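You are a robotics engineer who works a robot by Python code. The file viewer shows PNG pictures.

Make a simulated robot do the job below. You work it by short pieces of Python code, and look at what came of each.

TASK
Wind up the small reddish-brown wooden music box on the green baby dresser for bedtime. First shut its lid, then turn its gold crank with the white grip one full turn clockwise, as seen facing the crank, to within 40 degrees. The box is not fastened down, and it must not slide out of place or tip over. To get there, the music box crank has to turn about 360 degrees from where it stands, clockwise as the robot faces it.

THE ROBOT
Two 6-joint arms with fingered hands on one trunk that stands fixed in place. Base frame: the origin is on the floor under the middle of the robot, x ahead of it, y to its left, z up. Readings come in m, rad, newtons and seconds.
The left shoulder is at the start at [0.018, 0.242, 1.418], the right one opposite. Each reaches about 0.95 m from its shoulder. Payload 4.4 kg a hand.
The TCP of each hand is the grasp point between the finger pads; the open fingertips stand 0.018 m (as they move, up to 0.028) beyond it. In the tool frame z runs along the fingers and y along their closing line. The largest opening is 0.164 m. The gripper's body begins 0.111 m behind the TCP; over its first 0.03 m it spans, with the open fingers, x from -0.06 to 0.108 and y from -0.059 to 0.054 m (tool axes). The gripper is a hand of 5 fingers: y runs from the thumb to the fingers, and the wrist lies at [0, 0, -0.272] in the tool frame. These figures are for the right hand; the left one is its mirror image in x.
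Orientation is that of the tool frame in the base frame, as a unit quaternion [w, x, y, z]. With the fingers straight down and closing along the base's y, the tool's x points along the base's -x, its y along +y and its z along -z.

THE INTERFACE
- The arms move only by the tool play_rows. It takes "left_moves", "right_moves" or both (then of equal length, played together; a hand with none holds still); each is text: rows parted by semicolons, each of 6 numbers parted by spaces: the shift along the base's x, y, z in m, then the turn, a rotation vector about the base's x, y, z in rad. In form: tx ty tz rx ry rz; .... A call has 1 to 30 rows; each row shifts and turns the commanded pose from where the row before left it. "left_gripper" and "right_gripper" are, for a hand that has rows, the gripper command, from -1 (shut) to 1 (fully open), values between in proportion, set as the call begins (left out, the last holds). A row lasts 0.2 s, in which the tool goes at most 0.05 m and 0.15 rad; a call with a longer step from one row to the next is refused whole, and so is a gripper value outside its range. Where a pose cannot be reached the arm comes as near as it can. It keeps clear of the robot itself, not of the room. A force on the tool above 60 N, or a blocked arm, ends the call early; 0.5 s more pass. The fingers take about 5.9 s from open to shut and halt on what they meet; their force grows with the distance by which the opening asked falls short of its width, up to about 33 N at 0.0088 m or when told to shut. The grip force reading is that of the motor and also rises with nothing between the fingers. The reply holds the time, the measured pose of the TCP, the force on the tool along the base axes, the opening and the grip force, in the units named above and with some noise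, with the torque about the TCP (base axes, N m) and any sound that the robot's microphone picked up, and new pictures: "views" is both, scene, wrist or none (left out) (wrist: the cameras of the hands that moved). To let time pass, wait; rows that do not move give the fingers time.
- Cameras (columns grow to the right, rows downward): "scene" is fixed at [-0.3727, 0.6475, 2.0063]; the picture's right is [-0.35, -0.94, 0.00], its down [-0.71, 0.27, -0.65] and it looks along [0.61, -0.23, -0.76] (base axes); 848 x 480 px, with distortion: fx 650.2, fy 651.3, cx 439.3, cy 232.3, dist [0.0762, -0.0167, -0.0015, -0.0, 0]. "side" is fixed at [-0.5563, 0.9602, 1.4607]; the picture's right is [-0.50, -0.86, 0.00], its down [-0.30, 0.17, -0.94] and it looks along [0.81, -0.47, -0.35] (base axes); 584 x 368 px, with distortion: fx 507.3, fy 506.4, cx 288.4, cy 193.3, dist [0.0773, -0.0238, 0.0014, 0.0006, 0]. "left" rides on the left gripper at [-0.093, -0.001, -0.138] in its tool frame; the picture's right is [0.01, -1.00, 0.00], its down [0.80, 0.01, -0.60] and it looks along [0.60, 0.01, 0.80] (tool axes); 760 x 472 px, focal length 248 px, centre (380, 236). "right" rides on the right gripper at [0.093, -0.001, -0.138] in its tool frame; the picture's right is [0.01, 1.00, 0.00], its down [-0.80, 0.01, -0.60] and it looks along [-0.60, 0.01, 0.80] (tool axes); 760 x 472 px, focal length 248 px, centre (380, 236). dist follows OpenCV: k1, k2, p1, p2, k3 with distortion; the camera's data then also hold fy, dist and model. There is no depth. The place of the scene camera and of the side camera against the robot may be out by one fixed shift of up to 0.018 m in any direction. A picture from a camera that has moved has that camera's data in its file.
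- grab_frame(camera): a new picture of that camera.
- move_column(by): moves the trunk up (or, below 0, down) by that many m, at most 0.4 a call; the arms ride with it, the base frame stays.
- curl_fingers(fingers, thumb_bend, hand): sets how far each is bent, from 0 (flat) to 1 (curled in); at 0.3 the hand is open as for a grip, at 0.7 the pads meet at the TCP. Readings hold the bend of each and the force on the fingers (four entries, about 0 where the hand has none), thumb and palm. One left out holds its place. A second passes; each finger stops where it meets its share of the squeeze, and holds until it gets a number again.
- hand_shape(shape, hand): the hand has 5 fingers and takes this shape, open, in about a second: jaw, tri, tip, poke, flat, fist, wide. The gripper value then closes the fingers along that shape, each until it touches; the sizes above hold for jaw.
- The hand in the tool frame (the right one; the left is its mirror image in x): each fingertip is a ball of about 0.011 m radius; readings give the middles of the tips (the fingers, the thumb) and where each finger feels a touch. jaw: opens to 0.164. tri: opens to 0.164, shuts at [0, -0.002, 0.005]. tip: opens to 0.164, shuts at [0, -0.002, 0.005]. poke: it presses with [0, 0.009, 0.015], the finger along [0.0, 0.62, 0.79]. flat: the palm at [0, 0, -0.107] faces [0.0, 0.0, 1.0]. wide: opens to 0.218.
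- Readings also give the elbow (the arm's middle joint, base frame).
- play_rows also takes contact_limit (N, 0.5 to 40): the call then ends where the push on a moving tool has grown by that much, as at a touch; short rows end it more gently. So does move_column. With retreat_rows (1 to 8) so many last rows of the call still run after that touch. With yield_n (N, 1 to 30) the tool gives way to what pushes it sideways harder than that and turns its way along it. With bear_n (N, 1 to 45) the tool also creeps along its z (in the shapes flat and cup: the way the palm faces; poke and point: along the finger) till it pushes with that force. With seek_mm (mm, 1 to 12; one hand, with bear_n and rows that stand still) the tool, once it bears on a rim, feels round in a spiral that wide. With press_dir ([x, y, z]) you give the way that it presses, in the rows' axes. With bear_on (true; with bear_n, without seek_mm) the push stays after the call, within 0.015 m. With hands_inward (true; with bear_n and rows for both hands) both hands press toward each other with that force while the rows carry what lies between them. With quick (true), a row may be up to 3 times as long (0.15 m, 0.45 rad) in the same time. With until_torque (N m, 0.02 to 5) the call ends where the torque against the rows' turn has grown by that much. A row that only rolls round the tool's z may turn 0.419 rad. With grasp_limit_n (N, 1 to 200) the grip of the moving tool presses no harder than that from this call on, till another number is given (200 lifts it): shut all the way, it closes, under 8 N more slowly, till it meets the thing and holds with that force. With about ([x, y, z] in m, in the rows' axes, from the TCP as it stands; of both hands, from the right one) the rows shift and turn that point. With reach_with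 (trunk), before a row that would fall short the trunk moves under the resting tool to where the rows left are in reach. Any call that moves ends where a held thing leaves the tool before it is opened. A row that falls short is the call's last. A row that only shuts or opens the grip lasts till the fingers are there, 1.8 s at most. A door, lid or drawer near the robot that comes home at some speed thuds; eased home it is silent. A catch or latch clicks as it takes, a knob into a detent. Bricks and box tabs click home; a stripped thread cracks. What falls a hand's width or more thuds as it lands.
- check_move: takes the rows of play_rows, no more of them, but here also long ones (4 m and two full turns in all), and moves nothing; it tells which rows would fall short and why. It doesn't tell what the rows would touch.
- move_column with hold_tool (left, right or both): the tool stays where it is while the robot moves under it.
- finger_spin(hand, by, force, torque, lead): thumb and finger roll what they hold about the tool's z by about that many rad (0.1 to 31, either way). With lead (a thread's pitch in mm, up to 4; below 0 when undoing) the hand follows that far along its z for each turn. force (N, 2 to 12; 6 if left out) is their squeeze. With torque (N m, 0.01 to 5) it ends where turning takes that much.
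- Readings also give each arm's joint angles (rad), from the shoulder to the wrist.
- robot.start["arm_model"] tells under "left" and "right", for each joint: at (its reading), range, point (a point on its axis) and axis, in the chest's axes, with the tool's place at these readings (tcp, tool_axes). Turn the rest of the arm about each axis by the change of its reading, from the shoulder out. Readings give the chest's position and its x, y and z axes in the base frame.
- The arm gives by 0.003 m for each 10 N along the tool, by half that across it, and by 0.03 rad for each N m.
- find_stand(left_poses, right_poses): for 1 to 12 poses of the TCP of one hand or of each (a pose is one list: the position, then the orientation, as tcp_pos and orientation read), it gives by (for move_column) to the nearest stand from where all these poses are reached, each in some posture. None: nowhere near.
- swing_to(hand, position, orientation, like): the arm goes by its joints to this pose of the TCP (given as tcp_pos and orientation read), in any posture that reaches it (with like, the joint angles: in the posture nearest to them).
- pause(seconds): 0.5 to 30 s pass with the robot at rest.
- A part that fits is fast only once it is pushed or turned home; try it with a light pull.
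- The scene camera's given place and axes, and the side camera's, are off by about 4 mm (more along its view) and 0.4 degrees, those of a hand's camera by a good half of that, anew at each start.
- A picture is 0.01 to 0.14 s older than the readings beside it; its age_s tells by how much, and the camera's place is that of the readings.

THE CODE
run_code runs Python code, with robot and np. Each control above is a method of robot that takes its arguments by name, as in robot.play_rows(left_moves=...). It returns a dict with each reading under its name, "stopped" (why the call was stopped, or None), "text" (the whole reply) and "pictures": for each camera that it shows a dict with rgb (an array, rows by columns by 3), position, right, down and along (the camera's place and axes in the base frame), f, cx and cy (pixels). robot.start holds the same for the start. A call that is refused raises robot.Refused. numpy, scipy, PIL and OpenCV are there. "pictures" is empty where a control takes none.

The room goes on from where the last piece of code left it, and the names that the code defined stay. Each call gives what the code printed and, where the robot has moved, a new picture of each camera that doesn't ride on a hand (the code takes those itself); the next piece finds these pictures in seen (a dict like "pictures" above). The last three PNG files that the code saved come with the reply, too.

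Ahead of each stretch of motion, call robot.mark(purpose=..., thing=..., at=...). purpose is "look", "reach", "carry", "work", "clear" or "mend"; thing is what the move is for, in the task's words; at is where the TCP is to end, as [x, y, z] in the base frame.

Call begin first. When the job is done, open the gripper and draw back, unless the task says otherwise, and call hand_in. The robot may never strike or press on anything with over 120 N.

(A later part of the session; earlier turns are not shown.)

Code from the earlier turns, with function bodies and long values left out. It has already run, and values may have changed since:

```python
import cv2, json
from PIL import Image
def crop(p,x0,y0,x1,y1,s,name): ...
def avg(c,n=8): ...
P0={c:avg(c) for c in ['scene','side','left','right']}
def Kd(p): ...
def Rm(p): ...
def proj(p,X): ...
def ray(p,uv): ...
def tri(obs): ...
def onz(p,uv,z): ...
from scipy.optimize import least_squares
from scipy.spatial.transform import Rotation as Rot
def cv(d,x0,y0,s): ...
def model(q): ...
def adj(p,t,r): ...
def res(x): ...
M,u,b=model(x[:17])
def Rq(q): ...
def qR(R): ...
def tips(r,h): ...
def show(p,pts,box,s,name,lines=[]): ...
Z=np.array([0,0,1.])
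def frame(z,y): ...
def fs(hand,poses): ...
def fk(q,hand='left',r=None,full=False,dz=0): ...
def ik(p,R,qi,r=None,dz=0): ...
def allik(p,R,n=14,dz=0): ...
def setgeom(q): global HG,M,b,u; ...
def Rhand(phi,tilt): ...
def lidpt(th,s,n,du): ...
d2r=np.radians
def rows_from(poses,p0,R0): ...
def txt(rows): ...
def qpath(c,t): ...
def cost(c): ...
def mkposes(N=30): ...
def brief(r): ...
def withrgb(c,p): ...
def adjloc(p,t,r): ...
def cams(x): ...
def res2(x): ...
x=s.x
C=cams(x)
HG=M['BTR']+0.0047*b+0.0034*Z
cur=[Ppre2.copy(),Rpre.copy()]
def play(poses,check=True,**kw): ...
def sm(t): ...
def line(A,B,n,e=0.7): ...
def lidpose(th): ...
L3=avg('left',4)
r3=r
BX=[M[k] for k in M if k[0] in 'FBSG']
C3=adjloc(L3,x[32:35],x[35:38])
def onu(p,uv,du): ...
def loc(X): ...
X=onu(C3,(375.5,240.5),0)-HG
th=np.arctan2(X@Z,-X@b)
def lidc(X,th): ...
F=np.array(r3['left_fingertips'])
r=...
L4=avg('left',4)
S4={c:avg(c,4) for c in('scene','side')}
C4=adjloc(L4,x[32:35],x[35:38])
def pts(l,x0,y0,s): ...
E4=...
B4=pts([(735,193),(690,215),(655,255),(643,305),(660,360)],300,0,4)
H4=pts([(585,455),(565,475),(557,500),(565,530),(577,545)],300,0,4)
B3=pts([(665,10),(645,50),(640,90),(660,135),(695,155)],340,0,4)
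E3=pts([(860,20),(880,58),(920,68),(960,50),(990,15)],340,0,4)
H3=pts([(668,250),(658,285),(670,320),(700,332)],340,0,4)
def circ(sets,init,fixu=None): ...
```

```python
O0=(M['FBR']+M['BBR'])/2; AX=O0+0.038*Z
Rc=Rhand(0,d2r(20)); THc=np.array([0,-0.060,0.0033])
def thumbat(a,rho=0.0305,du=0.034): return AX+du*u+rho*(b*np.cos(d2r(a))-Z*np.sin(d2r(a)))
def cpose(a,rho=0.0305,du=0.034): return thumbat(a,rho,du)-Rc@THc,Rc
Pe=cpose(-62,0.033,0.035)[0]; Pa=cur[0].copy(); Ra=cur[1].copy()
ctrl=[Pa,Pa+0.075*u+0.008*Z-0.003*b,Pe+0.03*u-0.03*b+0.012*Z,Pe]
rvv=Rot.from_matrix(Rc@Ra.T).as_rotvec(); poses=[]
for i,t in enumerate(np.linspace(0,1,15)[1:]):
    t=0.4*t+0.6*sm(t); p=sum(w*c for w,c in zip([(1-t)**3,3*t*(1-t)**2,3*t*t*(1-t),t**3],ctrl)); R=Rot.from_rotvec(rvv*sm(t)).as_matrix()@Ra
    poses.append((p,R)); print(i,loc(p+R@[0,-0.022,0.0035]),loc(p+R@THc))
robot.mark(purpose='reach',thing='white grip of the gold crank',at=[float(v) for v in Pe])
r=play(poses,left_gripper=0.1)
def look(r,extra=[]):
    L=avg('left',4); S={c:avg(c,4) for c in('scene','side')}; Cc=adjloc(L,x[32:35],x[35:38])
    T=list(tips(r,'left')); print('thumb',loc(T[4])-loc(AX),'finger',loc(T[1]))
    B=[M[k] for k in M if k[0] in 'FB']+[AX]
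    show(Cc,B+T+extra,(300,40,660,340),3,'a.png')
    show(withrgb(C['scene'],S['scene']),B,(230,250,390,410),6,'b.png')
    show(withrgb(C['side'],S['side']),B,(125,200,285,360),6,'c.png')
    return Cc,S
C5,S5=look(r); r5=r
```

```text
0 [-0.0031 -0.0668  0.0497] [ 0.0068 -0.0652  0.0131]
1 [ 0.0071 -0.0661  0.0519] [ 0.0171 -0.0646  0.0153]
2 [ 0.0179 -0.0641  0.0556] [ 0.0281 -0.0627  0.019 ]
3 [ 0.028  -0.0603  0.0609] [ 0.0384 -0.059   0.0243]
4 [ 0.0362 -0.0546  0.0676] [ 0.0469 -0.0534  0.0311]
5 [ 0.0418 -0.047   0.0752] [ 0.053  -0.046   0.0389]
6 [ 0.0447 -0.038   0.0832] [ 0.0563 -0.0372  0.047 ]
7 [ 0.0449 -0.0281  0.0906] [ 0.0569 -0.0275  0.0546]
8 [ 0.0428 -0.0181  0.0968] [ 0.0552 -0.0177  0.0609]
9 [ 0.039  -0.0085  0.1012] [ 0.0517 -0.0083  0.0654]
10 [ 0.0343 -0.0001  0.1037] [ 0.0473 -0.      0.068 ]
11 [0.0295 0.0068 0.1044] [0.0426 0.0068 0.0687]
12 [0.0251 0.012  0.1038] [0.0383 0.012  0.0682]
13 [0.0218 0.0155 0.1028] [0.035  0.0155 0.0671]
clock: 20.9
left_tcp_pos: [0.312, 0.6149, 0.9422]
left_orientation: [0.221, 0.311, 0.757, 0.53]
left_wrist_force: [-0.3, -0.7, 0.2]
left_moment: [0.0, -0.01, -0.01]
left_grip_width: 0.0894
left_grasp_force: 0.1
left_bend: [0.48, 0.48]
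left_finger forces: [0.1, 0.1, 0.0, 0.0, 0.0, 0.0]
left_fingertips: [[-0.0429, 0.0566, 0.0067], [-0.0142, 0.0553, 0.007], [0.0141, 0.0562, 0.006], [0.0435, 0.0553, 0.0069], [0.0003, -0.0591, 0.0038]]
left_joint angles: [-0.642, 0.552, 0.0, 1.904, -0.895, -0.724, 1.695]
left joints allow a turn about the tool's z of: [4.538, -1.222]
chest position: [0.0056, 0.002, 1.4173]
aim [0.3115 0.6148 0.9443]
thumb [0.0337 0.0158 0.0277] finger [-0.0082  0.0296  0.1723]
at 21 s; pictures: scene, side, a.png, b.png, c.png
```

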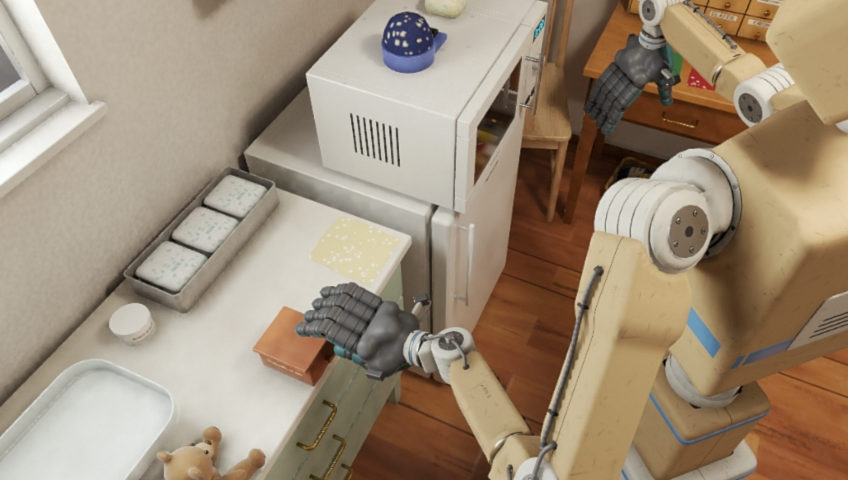

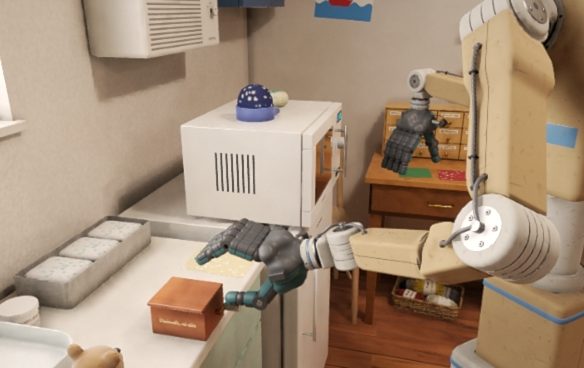

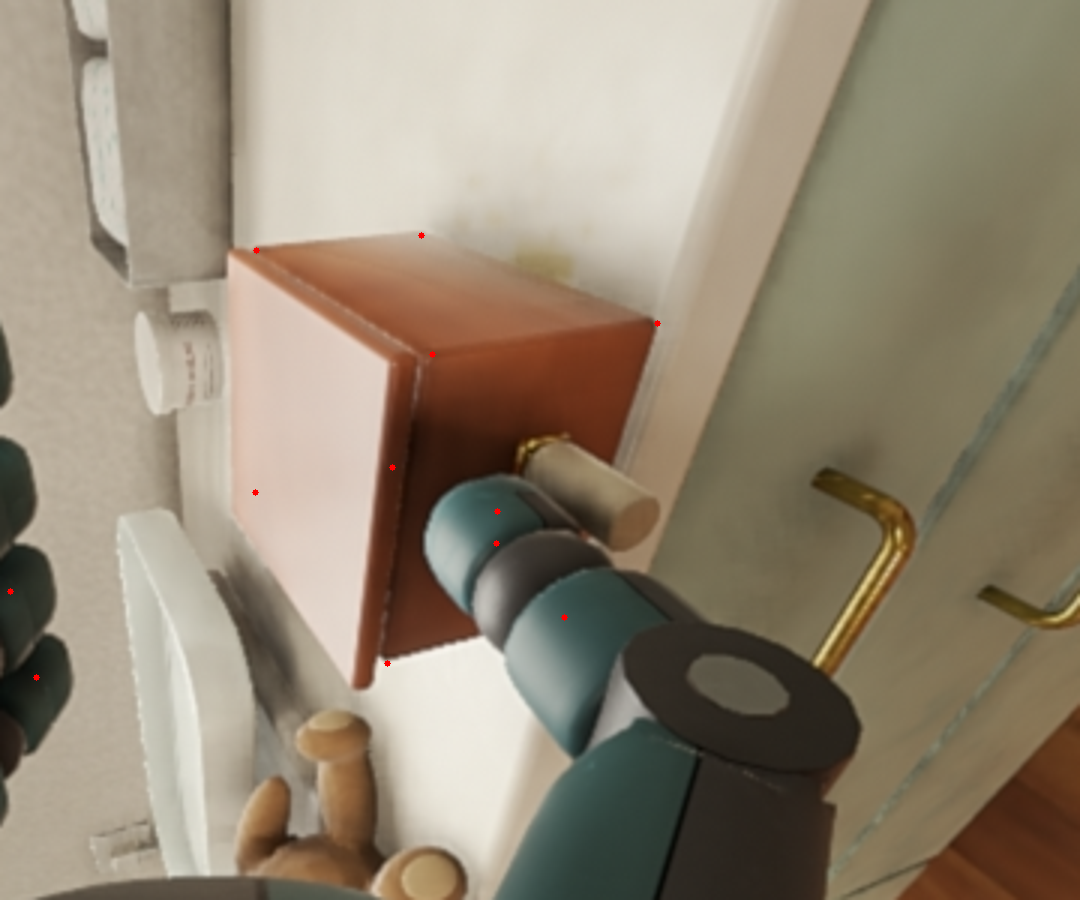

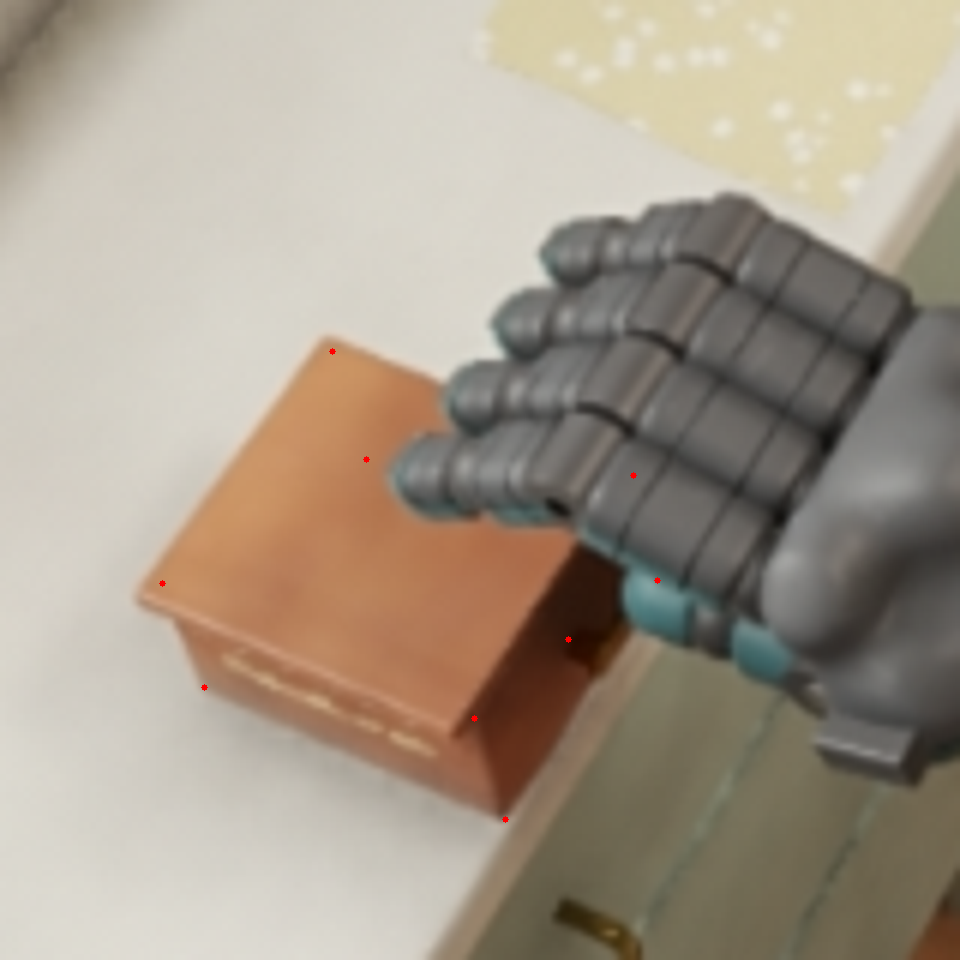

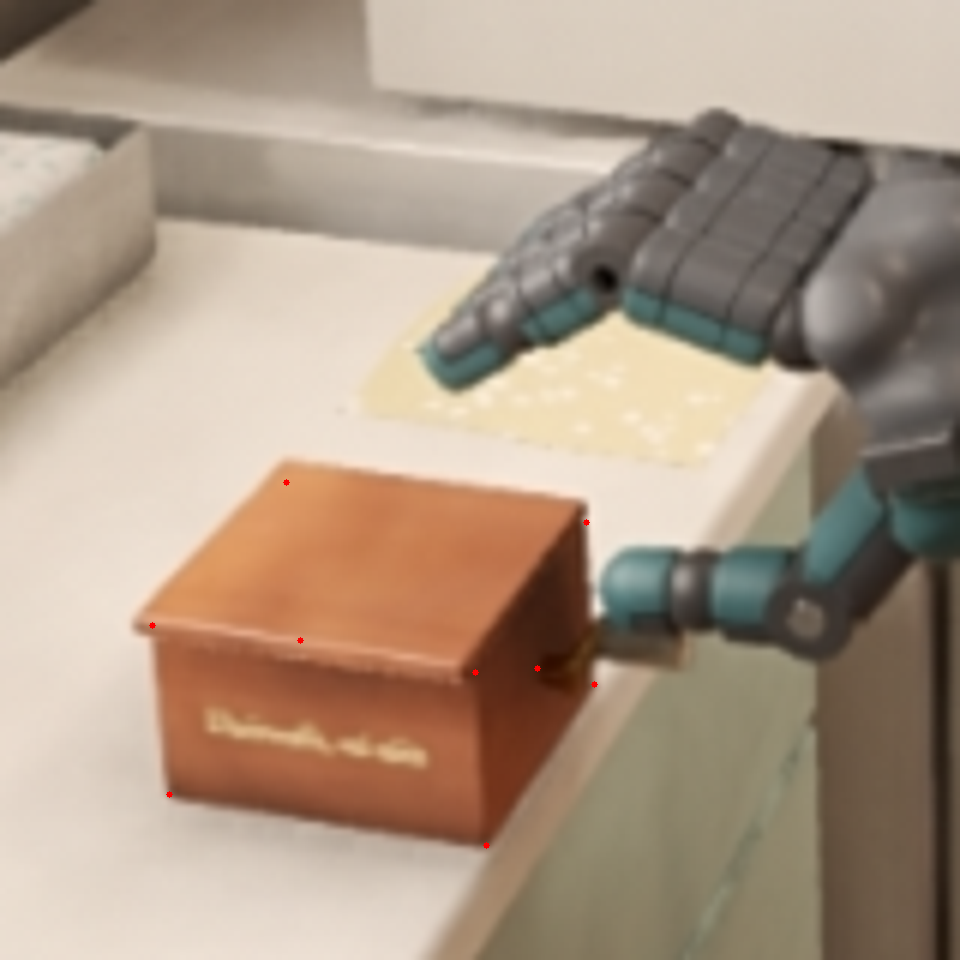

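```python
cur[0]=cur[0]-0.001*u-0.0014*Z
full=[cpose(a) for a in np.linspace(-50,317,30)]
print(robot.check_move(left_moves=txt(rows_from(full,*cur)))['text'])
robot.mark(purpose='work',thing='gold crank with the white grip',at=[float(v) for v in cpose(317)[0]])
r=play([cpose(a,rho) for a,rho in [(-56,.032),(-49,.031)]+[(a,.0305) for a in np.linspace(-41,22,8)]])
C6,S6=look(r); r6=r
```

```text
every row is in reach
left fingertips at the last pose, as now bent (base frame): [[0.366, 0.597, 0.986], [0.345, 0.617, 0.986], [0.326, 0.637, 0.986], [0.305, 0.658, 0.986], [0.306, 0.597, 0.879]]
clock: 23.4
left_tcp_pos: [0.3219, 0.6043, 0.9038]
left_orientation: [0.218, 0.313, 0.759, 0.528]
left_wrist_force: [0.2, 0.0, 0.8]
left_moment: [-0.05, -0.02, 0.01]
left_grip_width: 0.0912
left_grasp_force: 0.0
left_bend: [0.48, 0.48]
left_finger forces: [0.0, 0.1, 0.1, 0.0, 0.6, 0.0]
left_fingertips: [[-0.0429, 0.0566, 0.0067], [-0.0142, 0.0553, 0.007], [0.0141, 0.0562, 0.006], [0.0435, 0.0553, 0.0069], [-0.0003, -0.0598, 0.0034]]
left_touch: [-, -, -, -, [0.012, -0.0647, 0.0036]]
left_joint angles: [-0.578, 0.454, 0.0, 1.782, -1.002, -0.658, 1.721]
left joints allow a turn about the tool's z of: [4.712, -1.222]
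chest position: [0.0075, 0.002, 1.4173]
aim [0.3213 0.6065 0.9037]
thumb [ 0.0353  0.0306 -0.0111] finger [-0.0081  0.0444  0.1336]
at 23 s; pictures: scene, side, a.png, b.png, c.png
```

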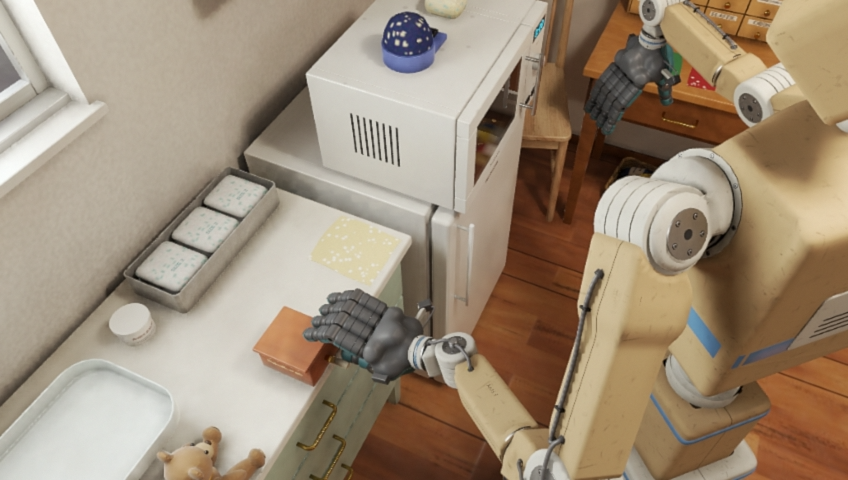

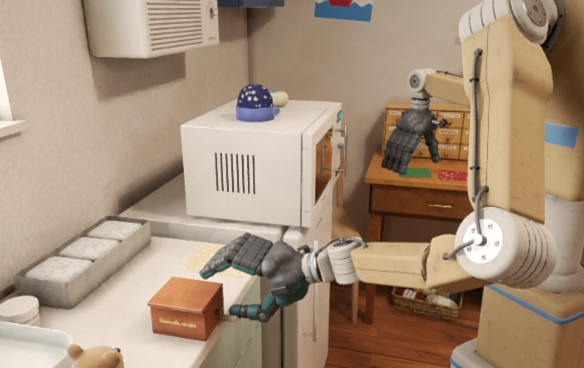

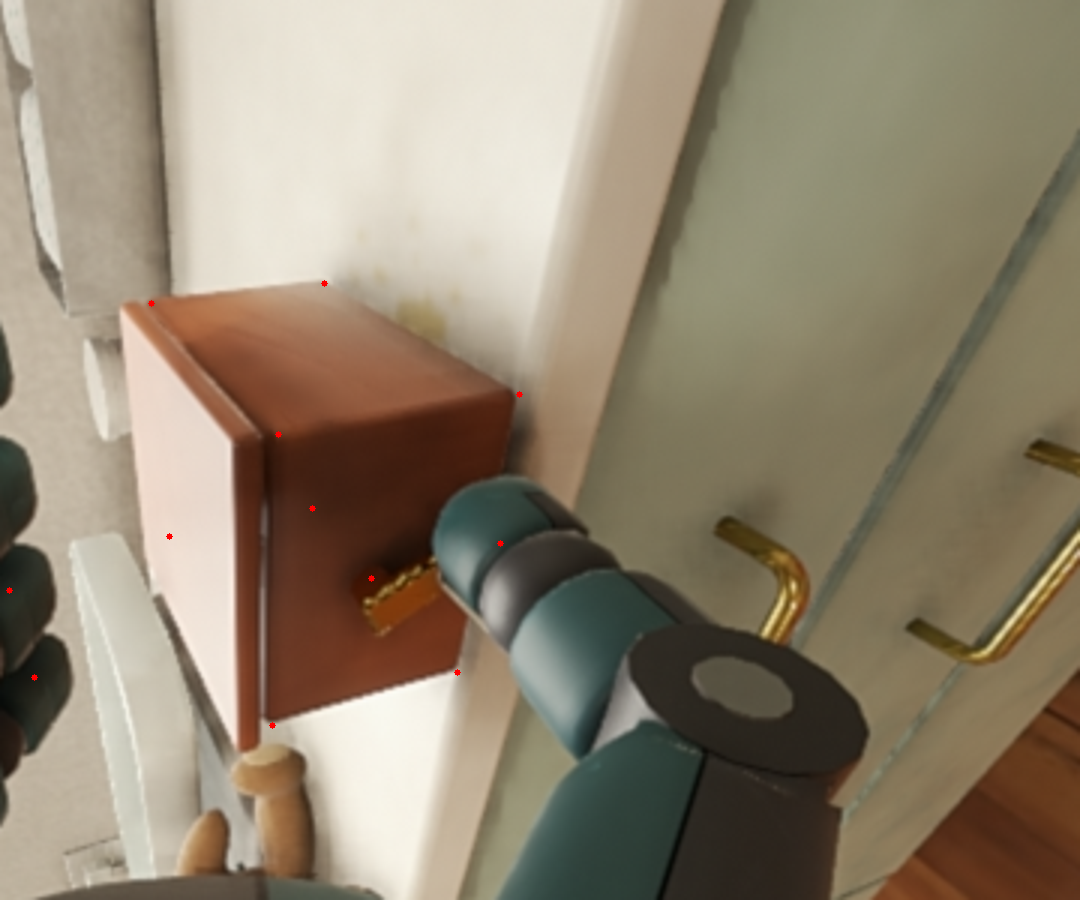

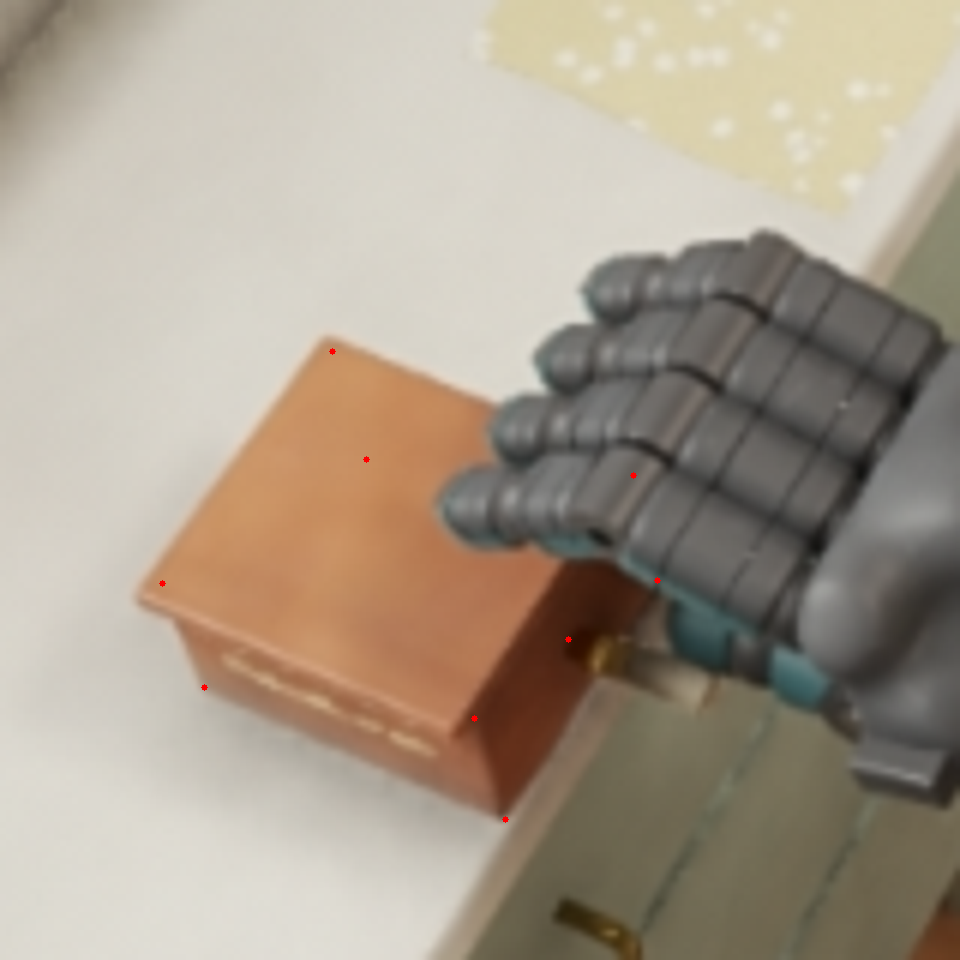

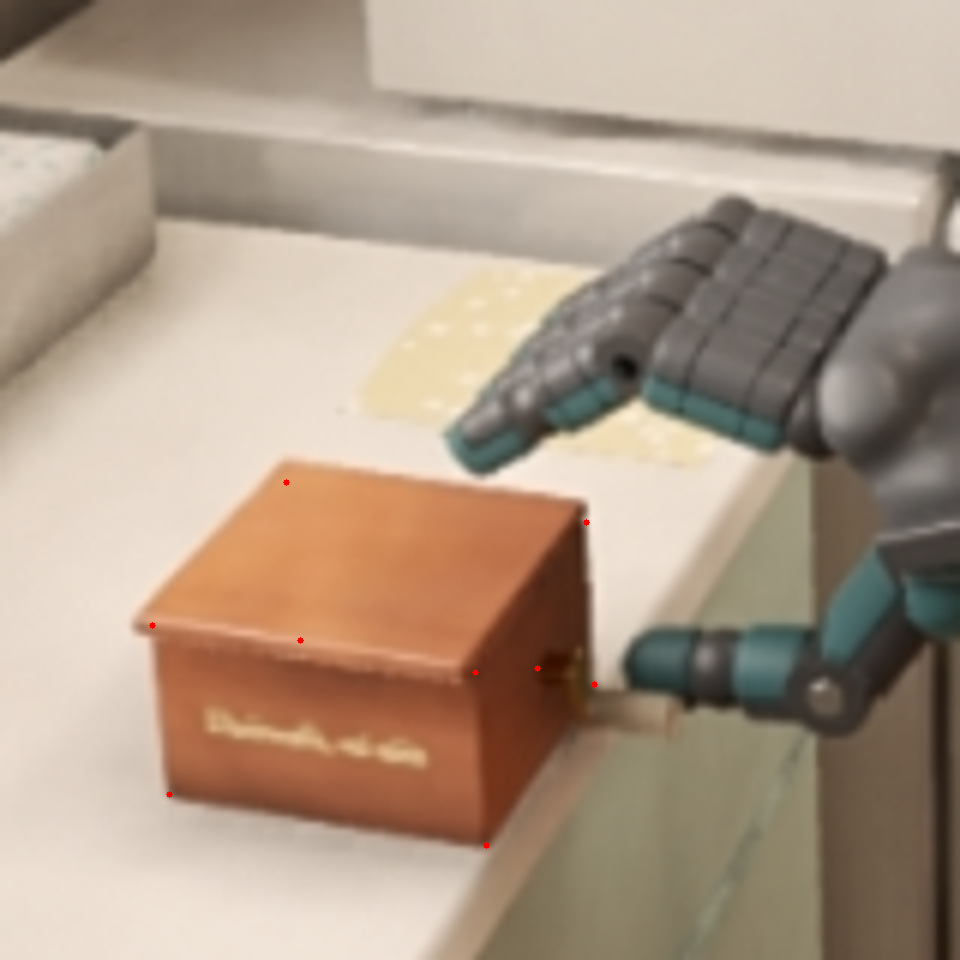

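```python
r=play([cpose(a) for a in np.linspace(22,135,13)[1:]])
C7,S7=look(r); r7=r
```

```text
clock: 26.2
left_tcp_pos: [0.2861, 0.6416, 0.894]
left_orientation: [0.218, 0.313, 0.759, 0.528]
left_wrist_force: [0.1, -0.4, -1.4]
left_moment: [-0.02, -0.02, -0.03]
left_grip_width: 0.0915
left_grasp_force: 0.1
left_bend: [0.48, 0.47]
left_finger forces: [0.0, 0.1, 0.0, 0.1, 1.0, 0.0]
left_fingertips: [[-0.0429, 0.0566, 0.0067], [-0.0142, 0.0553, 0.007], [0.0141, 0.0562, 0.006], [0.0435, 0.0553, 0.0069], [-0.0006, -0.0612, 0.0039]]
left_touch: [-, -, -, -, [0.0011, -0.0511, -0.0126]]
left_joint angles: [-0.634, 0.539, 0.0, 1.712, -1.082, -0.618, 1.922]
left joints allow a turn about the tool's z of: [4.887, -1.047]
chest position: [0.007, 0.0025, 1.4173]
aim [0.2861 0.6417 0.8936]
thumb [ 0.0343 -0.0208 -0.0224] finger [-0.0092 -0.0073  0.1238]
at 26 s; pictures: scene, side, a.png, b.png, c.png
```

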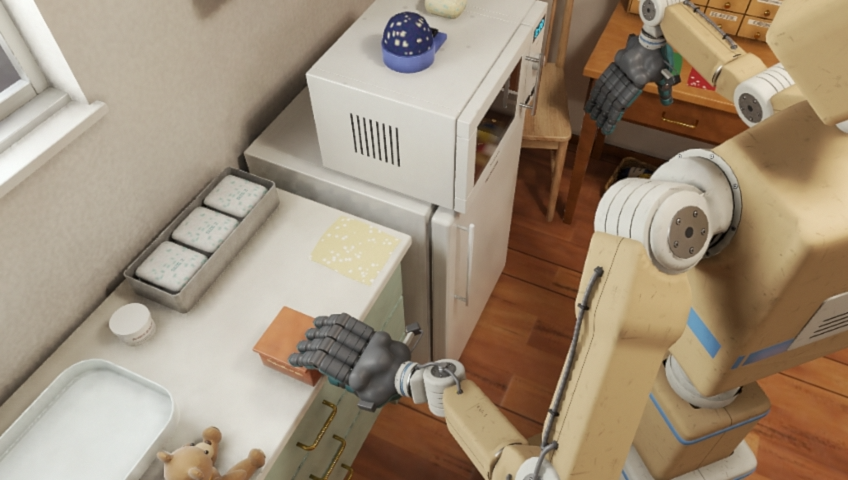

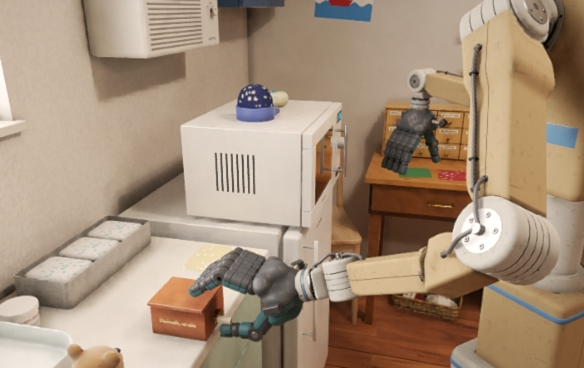

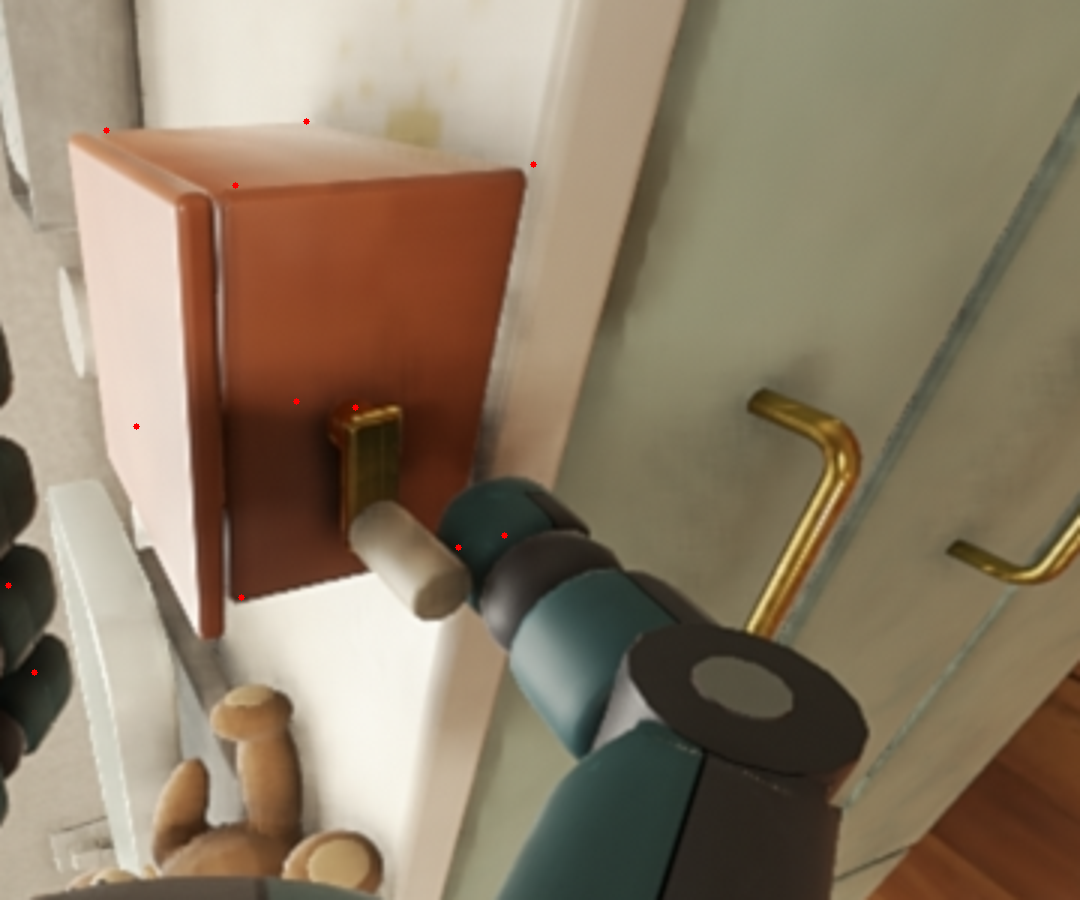

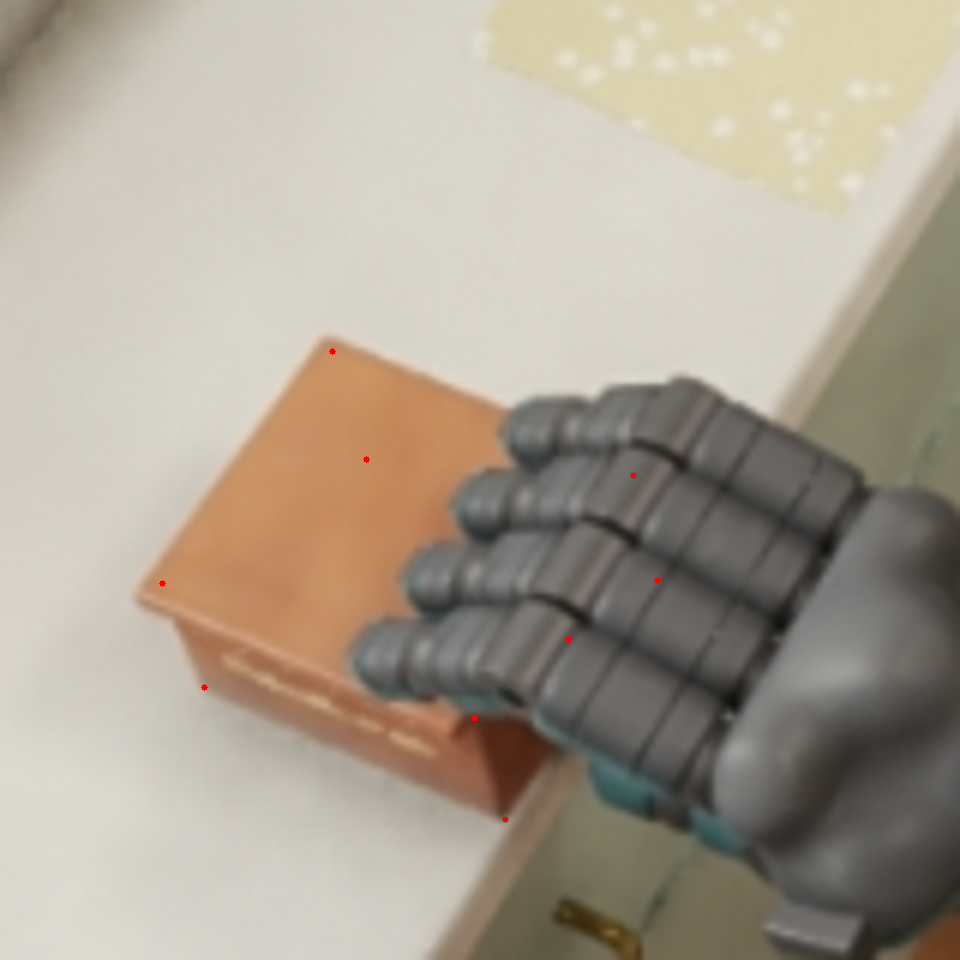

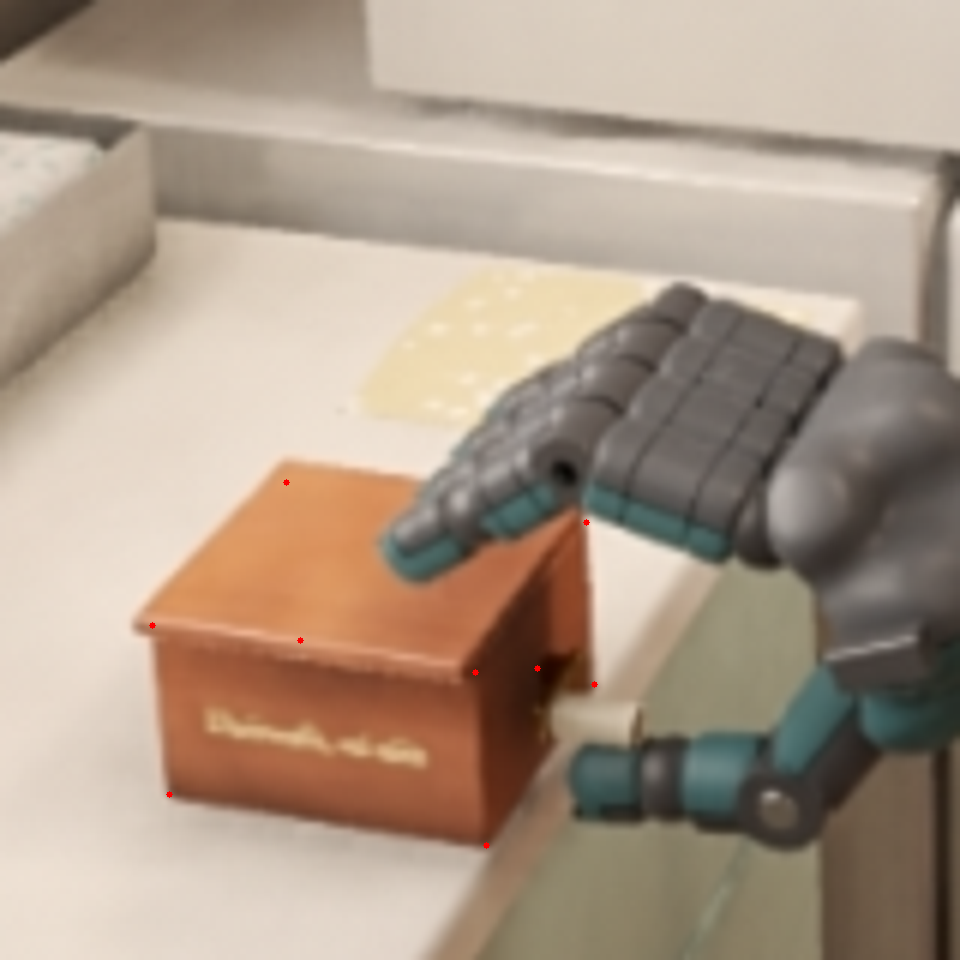

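```python
def boxdiff():
    p=robot.grab_frame(camera='side')['pictures']['side']
    g=lambda a:cv2.cvtColor(a[296:345,143:195],cv2.COLOR_RGB2GRAY).astype(np.float32)
    w=np.eye(2,3,dtype=np.float32); _,w=cv2.findTransformECC(g(S5['side']['rgb']),g(p['rgb']),w,cv2.MOTION_TRANSLATION); return w[:,2]
print(boxdiff())
r=play([cpose(a) for a in np.linspace(135,220,10)[1:]])
d=boxdiff(); print('box shift px',d)
if r['stopped'] is None and np.abs(d).max()<0.6:
    r=play([cpose(a) for a in list(np.linspace(220,305,10)[1:])+[312,316]]); print(boxdiff())
C8,S8=look(r,[O0+0.0445*u+0.0226*b+0.0396*Z]); r8=r
```

```text
[-0.0525  0.0249]
clock: 28.5
left_tcp_pos: [0.2848, 0.6413, 0.9344]
left_orientation: [0.217, 0.315, 0.758, 0.528]
left_wrist_force: [0.1, 0.3, -0.2]
left_moment: [0.04, 0.03, -0.03]
left_grip_width: 0.0879
left_grasp_force: 0.0
left_bend: [0.48, 0.5]
left_finger forces: [0.0, 0.1, 0.0, 0.0, 0.9, 0.0]
left_fingertips: [[-0.0429, 0.0566, 0.0067], [-0.0142, 0.0553, 0.007], [0.0141, 0.0562, 0.006], [0.0435, 0.0553, 0.0069], [-0.0004, -0.0584, 0.0029]]
left_touch: [-, -, -, -, [-0.0122, -0.0611, -0.0086]]
left_joint angles: [-0.693, 0.623, 0.0, 1.854, -0.937, -0.691, 1.834]
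left joints allow a turn about the tool's z of: [4.712, -1.047]
chest position: [0.0045, 0.0026, 1.4185]
aim [0.2848 0.643  0.9347]
box shift px [ 0.024  -0.0238]
clock: 31.1
left_tcp_pos: [0.317, 0.6082, 0.9358]
left_orientation: [0.218, 0.313, 0.758, 0.528]
left_wrist_force: [0.2, -0.4, 0.8]
left_moment: [0.02, 0.02, -0.04]
left_grip_width: 0.0886
left_grasp_force: 0.0
left_bend: [0.48, 0.49]
left_finger forces: [0.1, 0.0, 0.0, 0.0, 0.7, 0.1]
left_fingertips: [[-0.0429, 0.0566, 0.0067], [-0.0142, 0.0553, 0.007], [0.0141, 0.0562, 0.006], [0.0435, 0.0553, 0.0069], [-0.0005, -0.0589, 0.0015]]
left_touch: [-, -, -, -, [0.0016, -0.0714, 0.0074]]
left_joint angles: [-0.623, 0.524, 0.0, 1.89, -0.894, -0.717, 1.663]
left joints allow a turn about the tool's z of: [4.538, -1.222]
chest position: [0.0067, 0.0016, 1.4166]
aim [0.3168 0.611  0.9363]
[-0.009  0.022]
thumb [0.0374 0.0246 0.0224] finger [-0.0074  0.0382  0.1656]
at 31 s; pictures: scene, side, a.png, b.png, c.png
```

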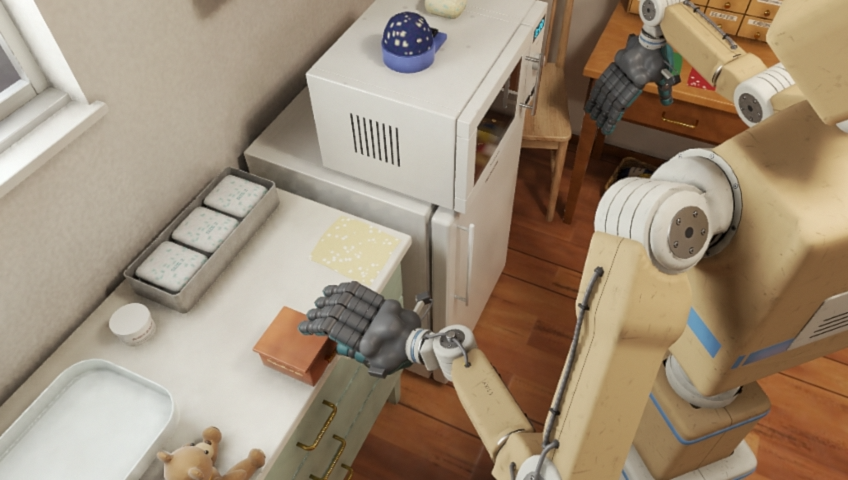

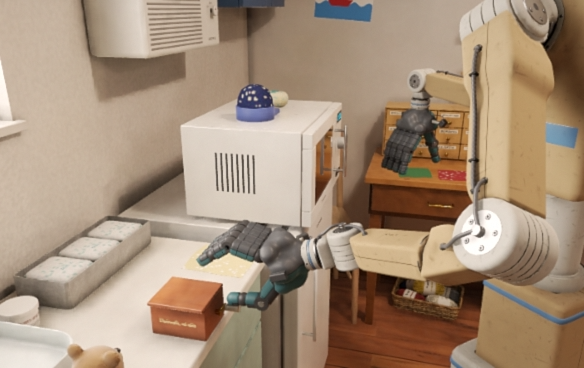

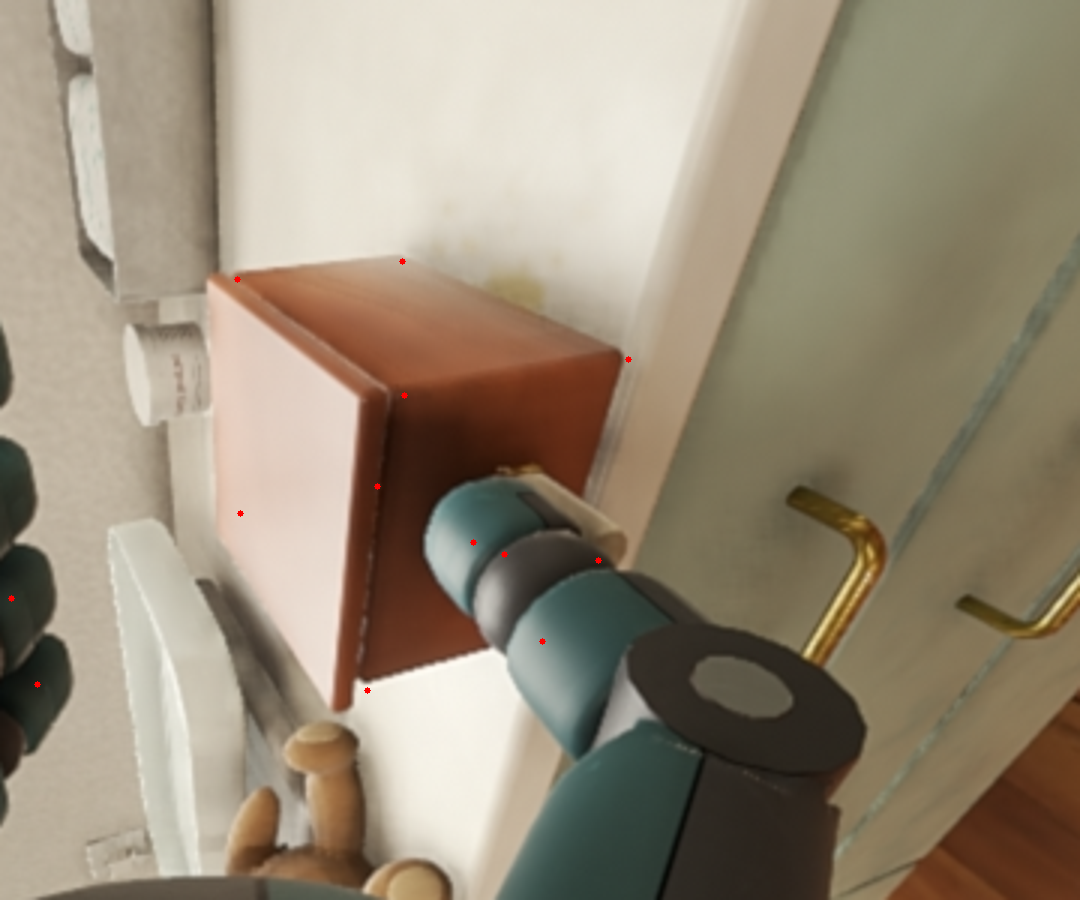

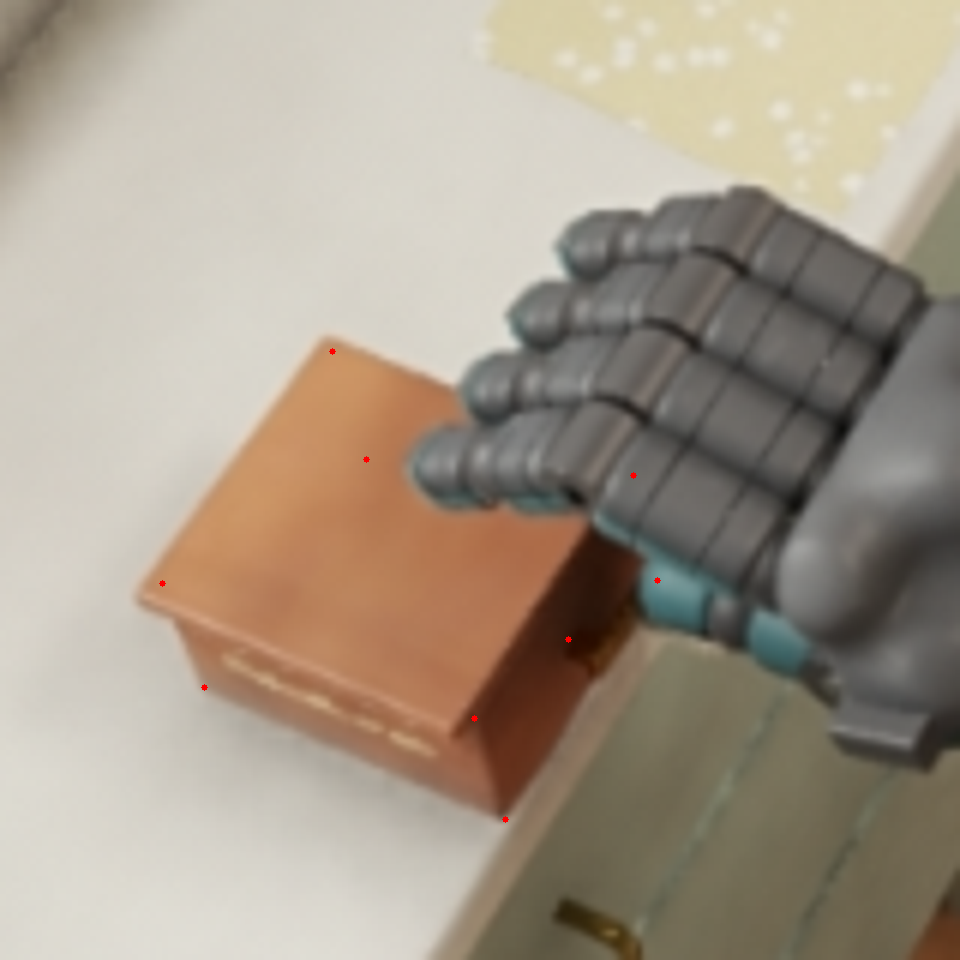

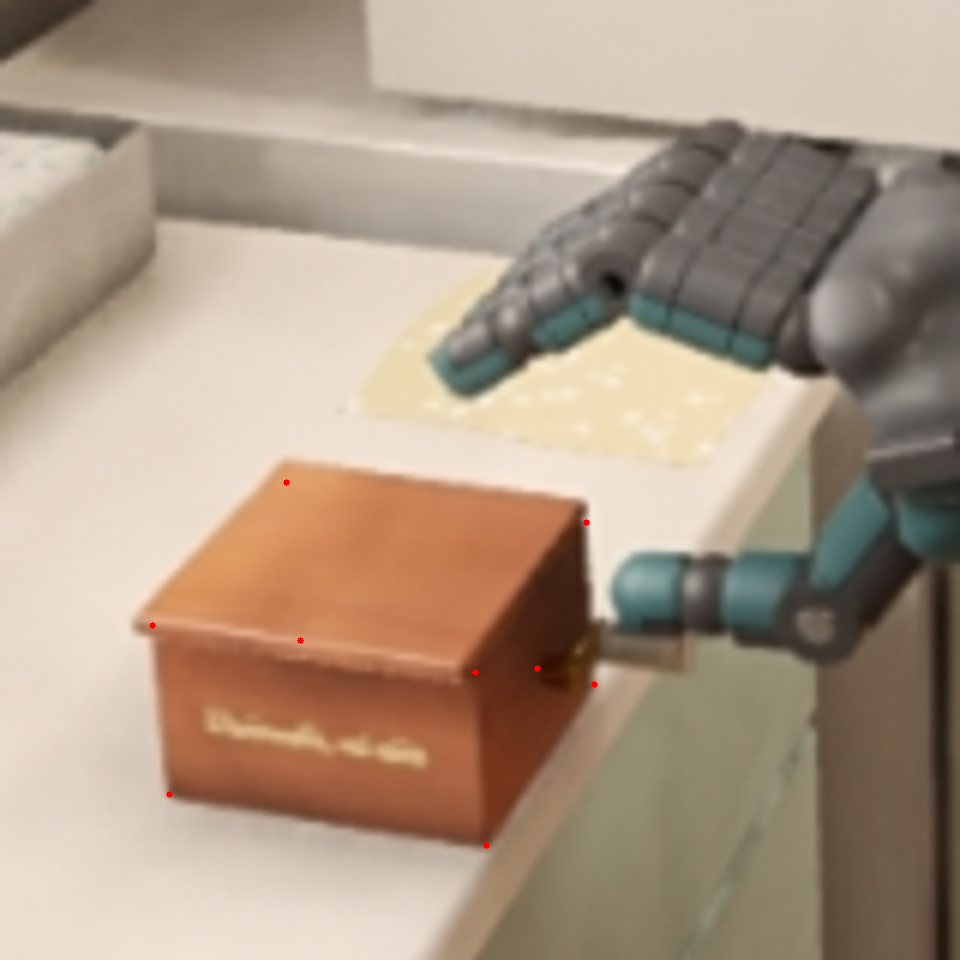

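```python
Pf=cur[0]+0.11*u+0.09*Z
ps=line(cur,(Pf,Rc),11,0.5)
print(robot.check_move(left_moves=txt(rows_from(ps,*cur)))['text'])
robot.mark(purpose='clear',thing='music box crank',at=[float(v) for v in Pf])
r=play(ps[:3]); r=play(ps[3:],left_gripper=1)
S9={c:avg(c,5) for c in('scene','side','left')}
def pair(c,box,s,name):
    x0,y0,x1,y1=box; im=np.hstack([P0[c]['rgb'][y0:y1,x0:x1],S9[c]['rgb'][y0:y1,x0:x1]]); Image.fromarray(im).resize((im.shape[1]*s,im.shape[0]*s),Image.BICUBIC).save(name)
pair('scene',(240,250,370,400),6,'a.png'); pair('side',(135,215,255,350),6,'b.png'); crop(S9['left'],380,0,760,300,3,'c.png'); print(boxdiff())
```

```text
every row is in reach
left fingertips at the last pose, as now bent (base frame): [[0.288, 0.519, 1.077], [0.268, 0.54, 1.077], [0.248, 0.559, 1.077], [0.228, 0.58, 1.077], [0.227, 0.519, 0.97]]
clock: 32.1
left_tcp_pos: [0.2986, 0.5919, 0.9583]
left_orientation: [0.218, 0.313, 0.758, 0.528]
left_wrist_force: [0.4, -0.2, -0.4]
left_moment: [0.0, 0.0, -0.03]
left_grip_width: 0.09
left_grasp_force: 0.0
left_bend: [0.48, 0.48]
left_finger forces: [0.1, 0.0, 0.0, 0.1, 0.0, 0.1]
left_fingertips: [[-0.0429, 0.0566, 0.0067], [-0.0142, 0.0553, 0.007], [0.0141, 0.0562, 0.006], [0.0435, 0.0553, 0.0069], [0.0, -0.0596, 0.0035]]
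left_joint angles: [-0.695, 0.515, 0.0, 2.0, -0.878, -0.752, 1.625]
left joints allow a turn about the tool's z of: [4.538, -1.396]
chest position: [0.0062, 0.0013, 1.4166]
aim [0.2991 0.5933 0.9568]
clock: 34.0
left_tcp_pos: [0.239, 0.5303, 1.027]
left_orientation: [0.218, 0.313, 0.758, 0.528]
left_wrist_force: [-0.2, -0.8, 1.0]
left_moment: [-0.02, 0.02, 0.0]
left_grip_width: 0.1641
left_grasp_force: 0.0
left_bend: [0.3, 0.28]
left_finger forces: [0.0, 0.0, 0.0, 0.0, 0.0, 0.2]
left_fingertips: [[-0.0425, 0.0935, 0.0063], [-0.0144, 0.0931, 0.0061], [0.0138, 0.0931, 0.0057], [0.0427, 0.0942, 0.0062], [0.0003, -0.097, 0.003]]
left_joint angles: [-0.927, 0.403, 0.0, 2.328, -0.892, -0.789, 1.487]
left joints allow a turn about the tool's z of: [4.363, -1.396]
chest position: [0.0045, 0.0014, 1.417]
aim [0.239  0.5332 1.0263]
[-0.0391  0.0091]
at 34 s; pictures: scene, side, a.png, b.png, c.png
```

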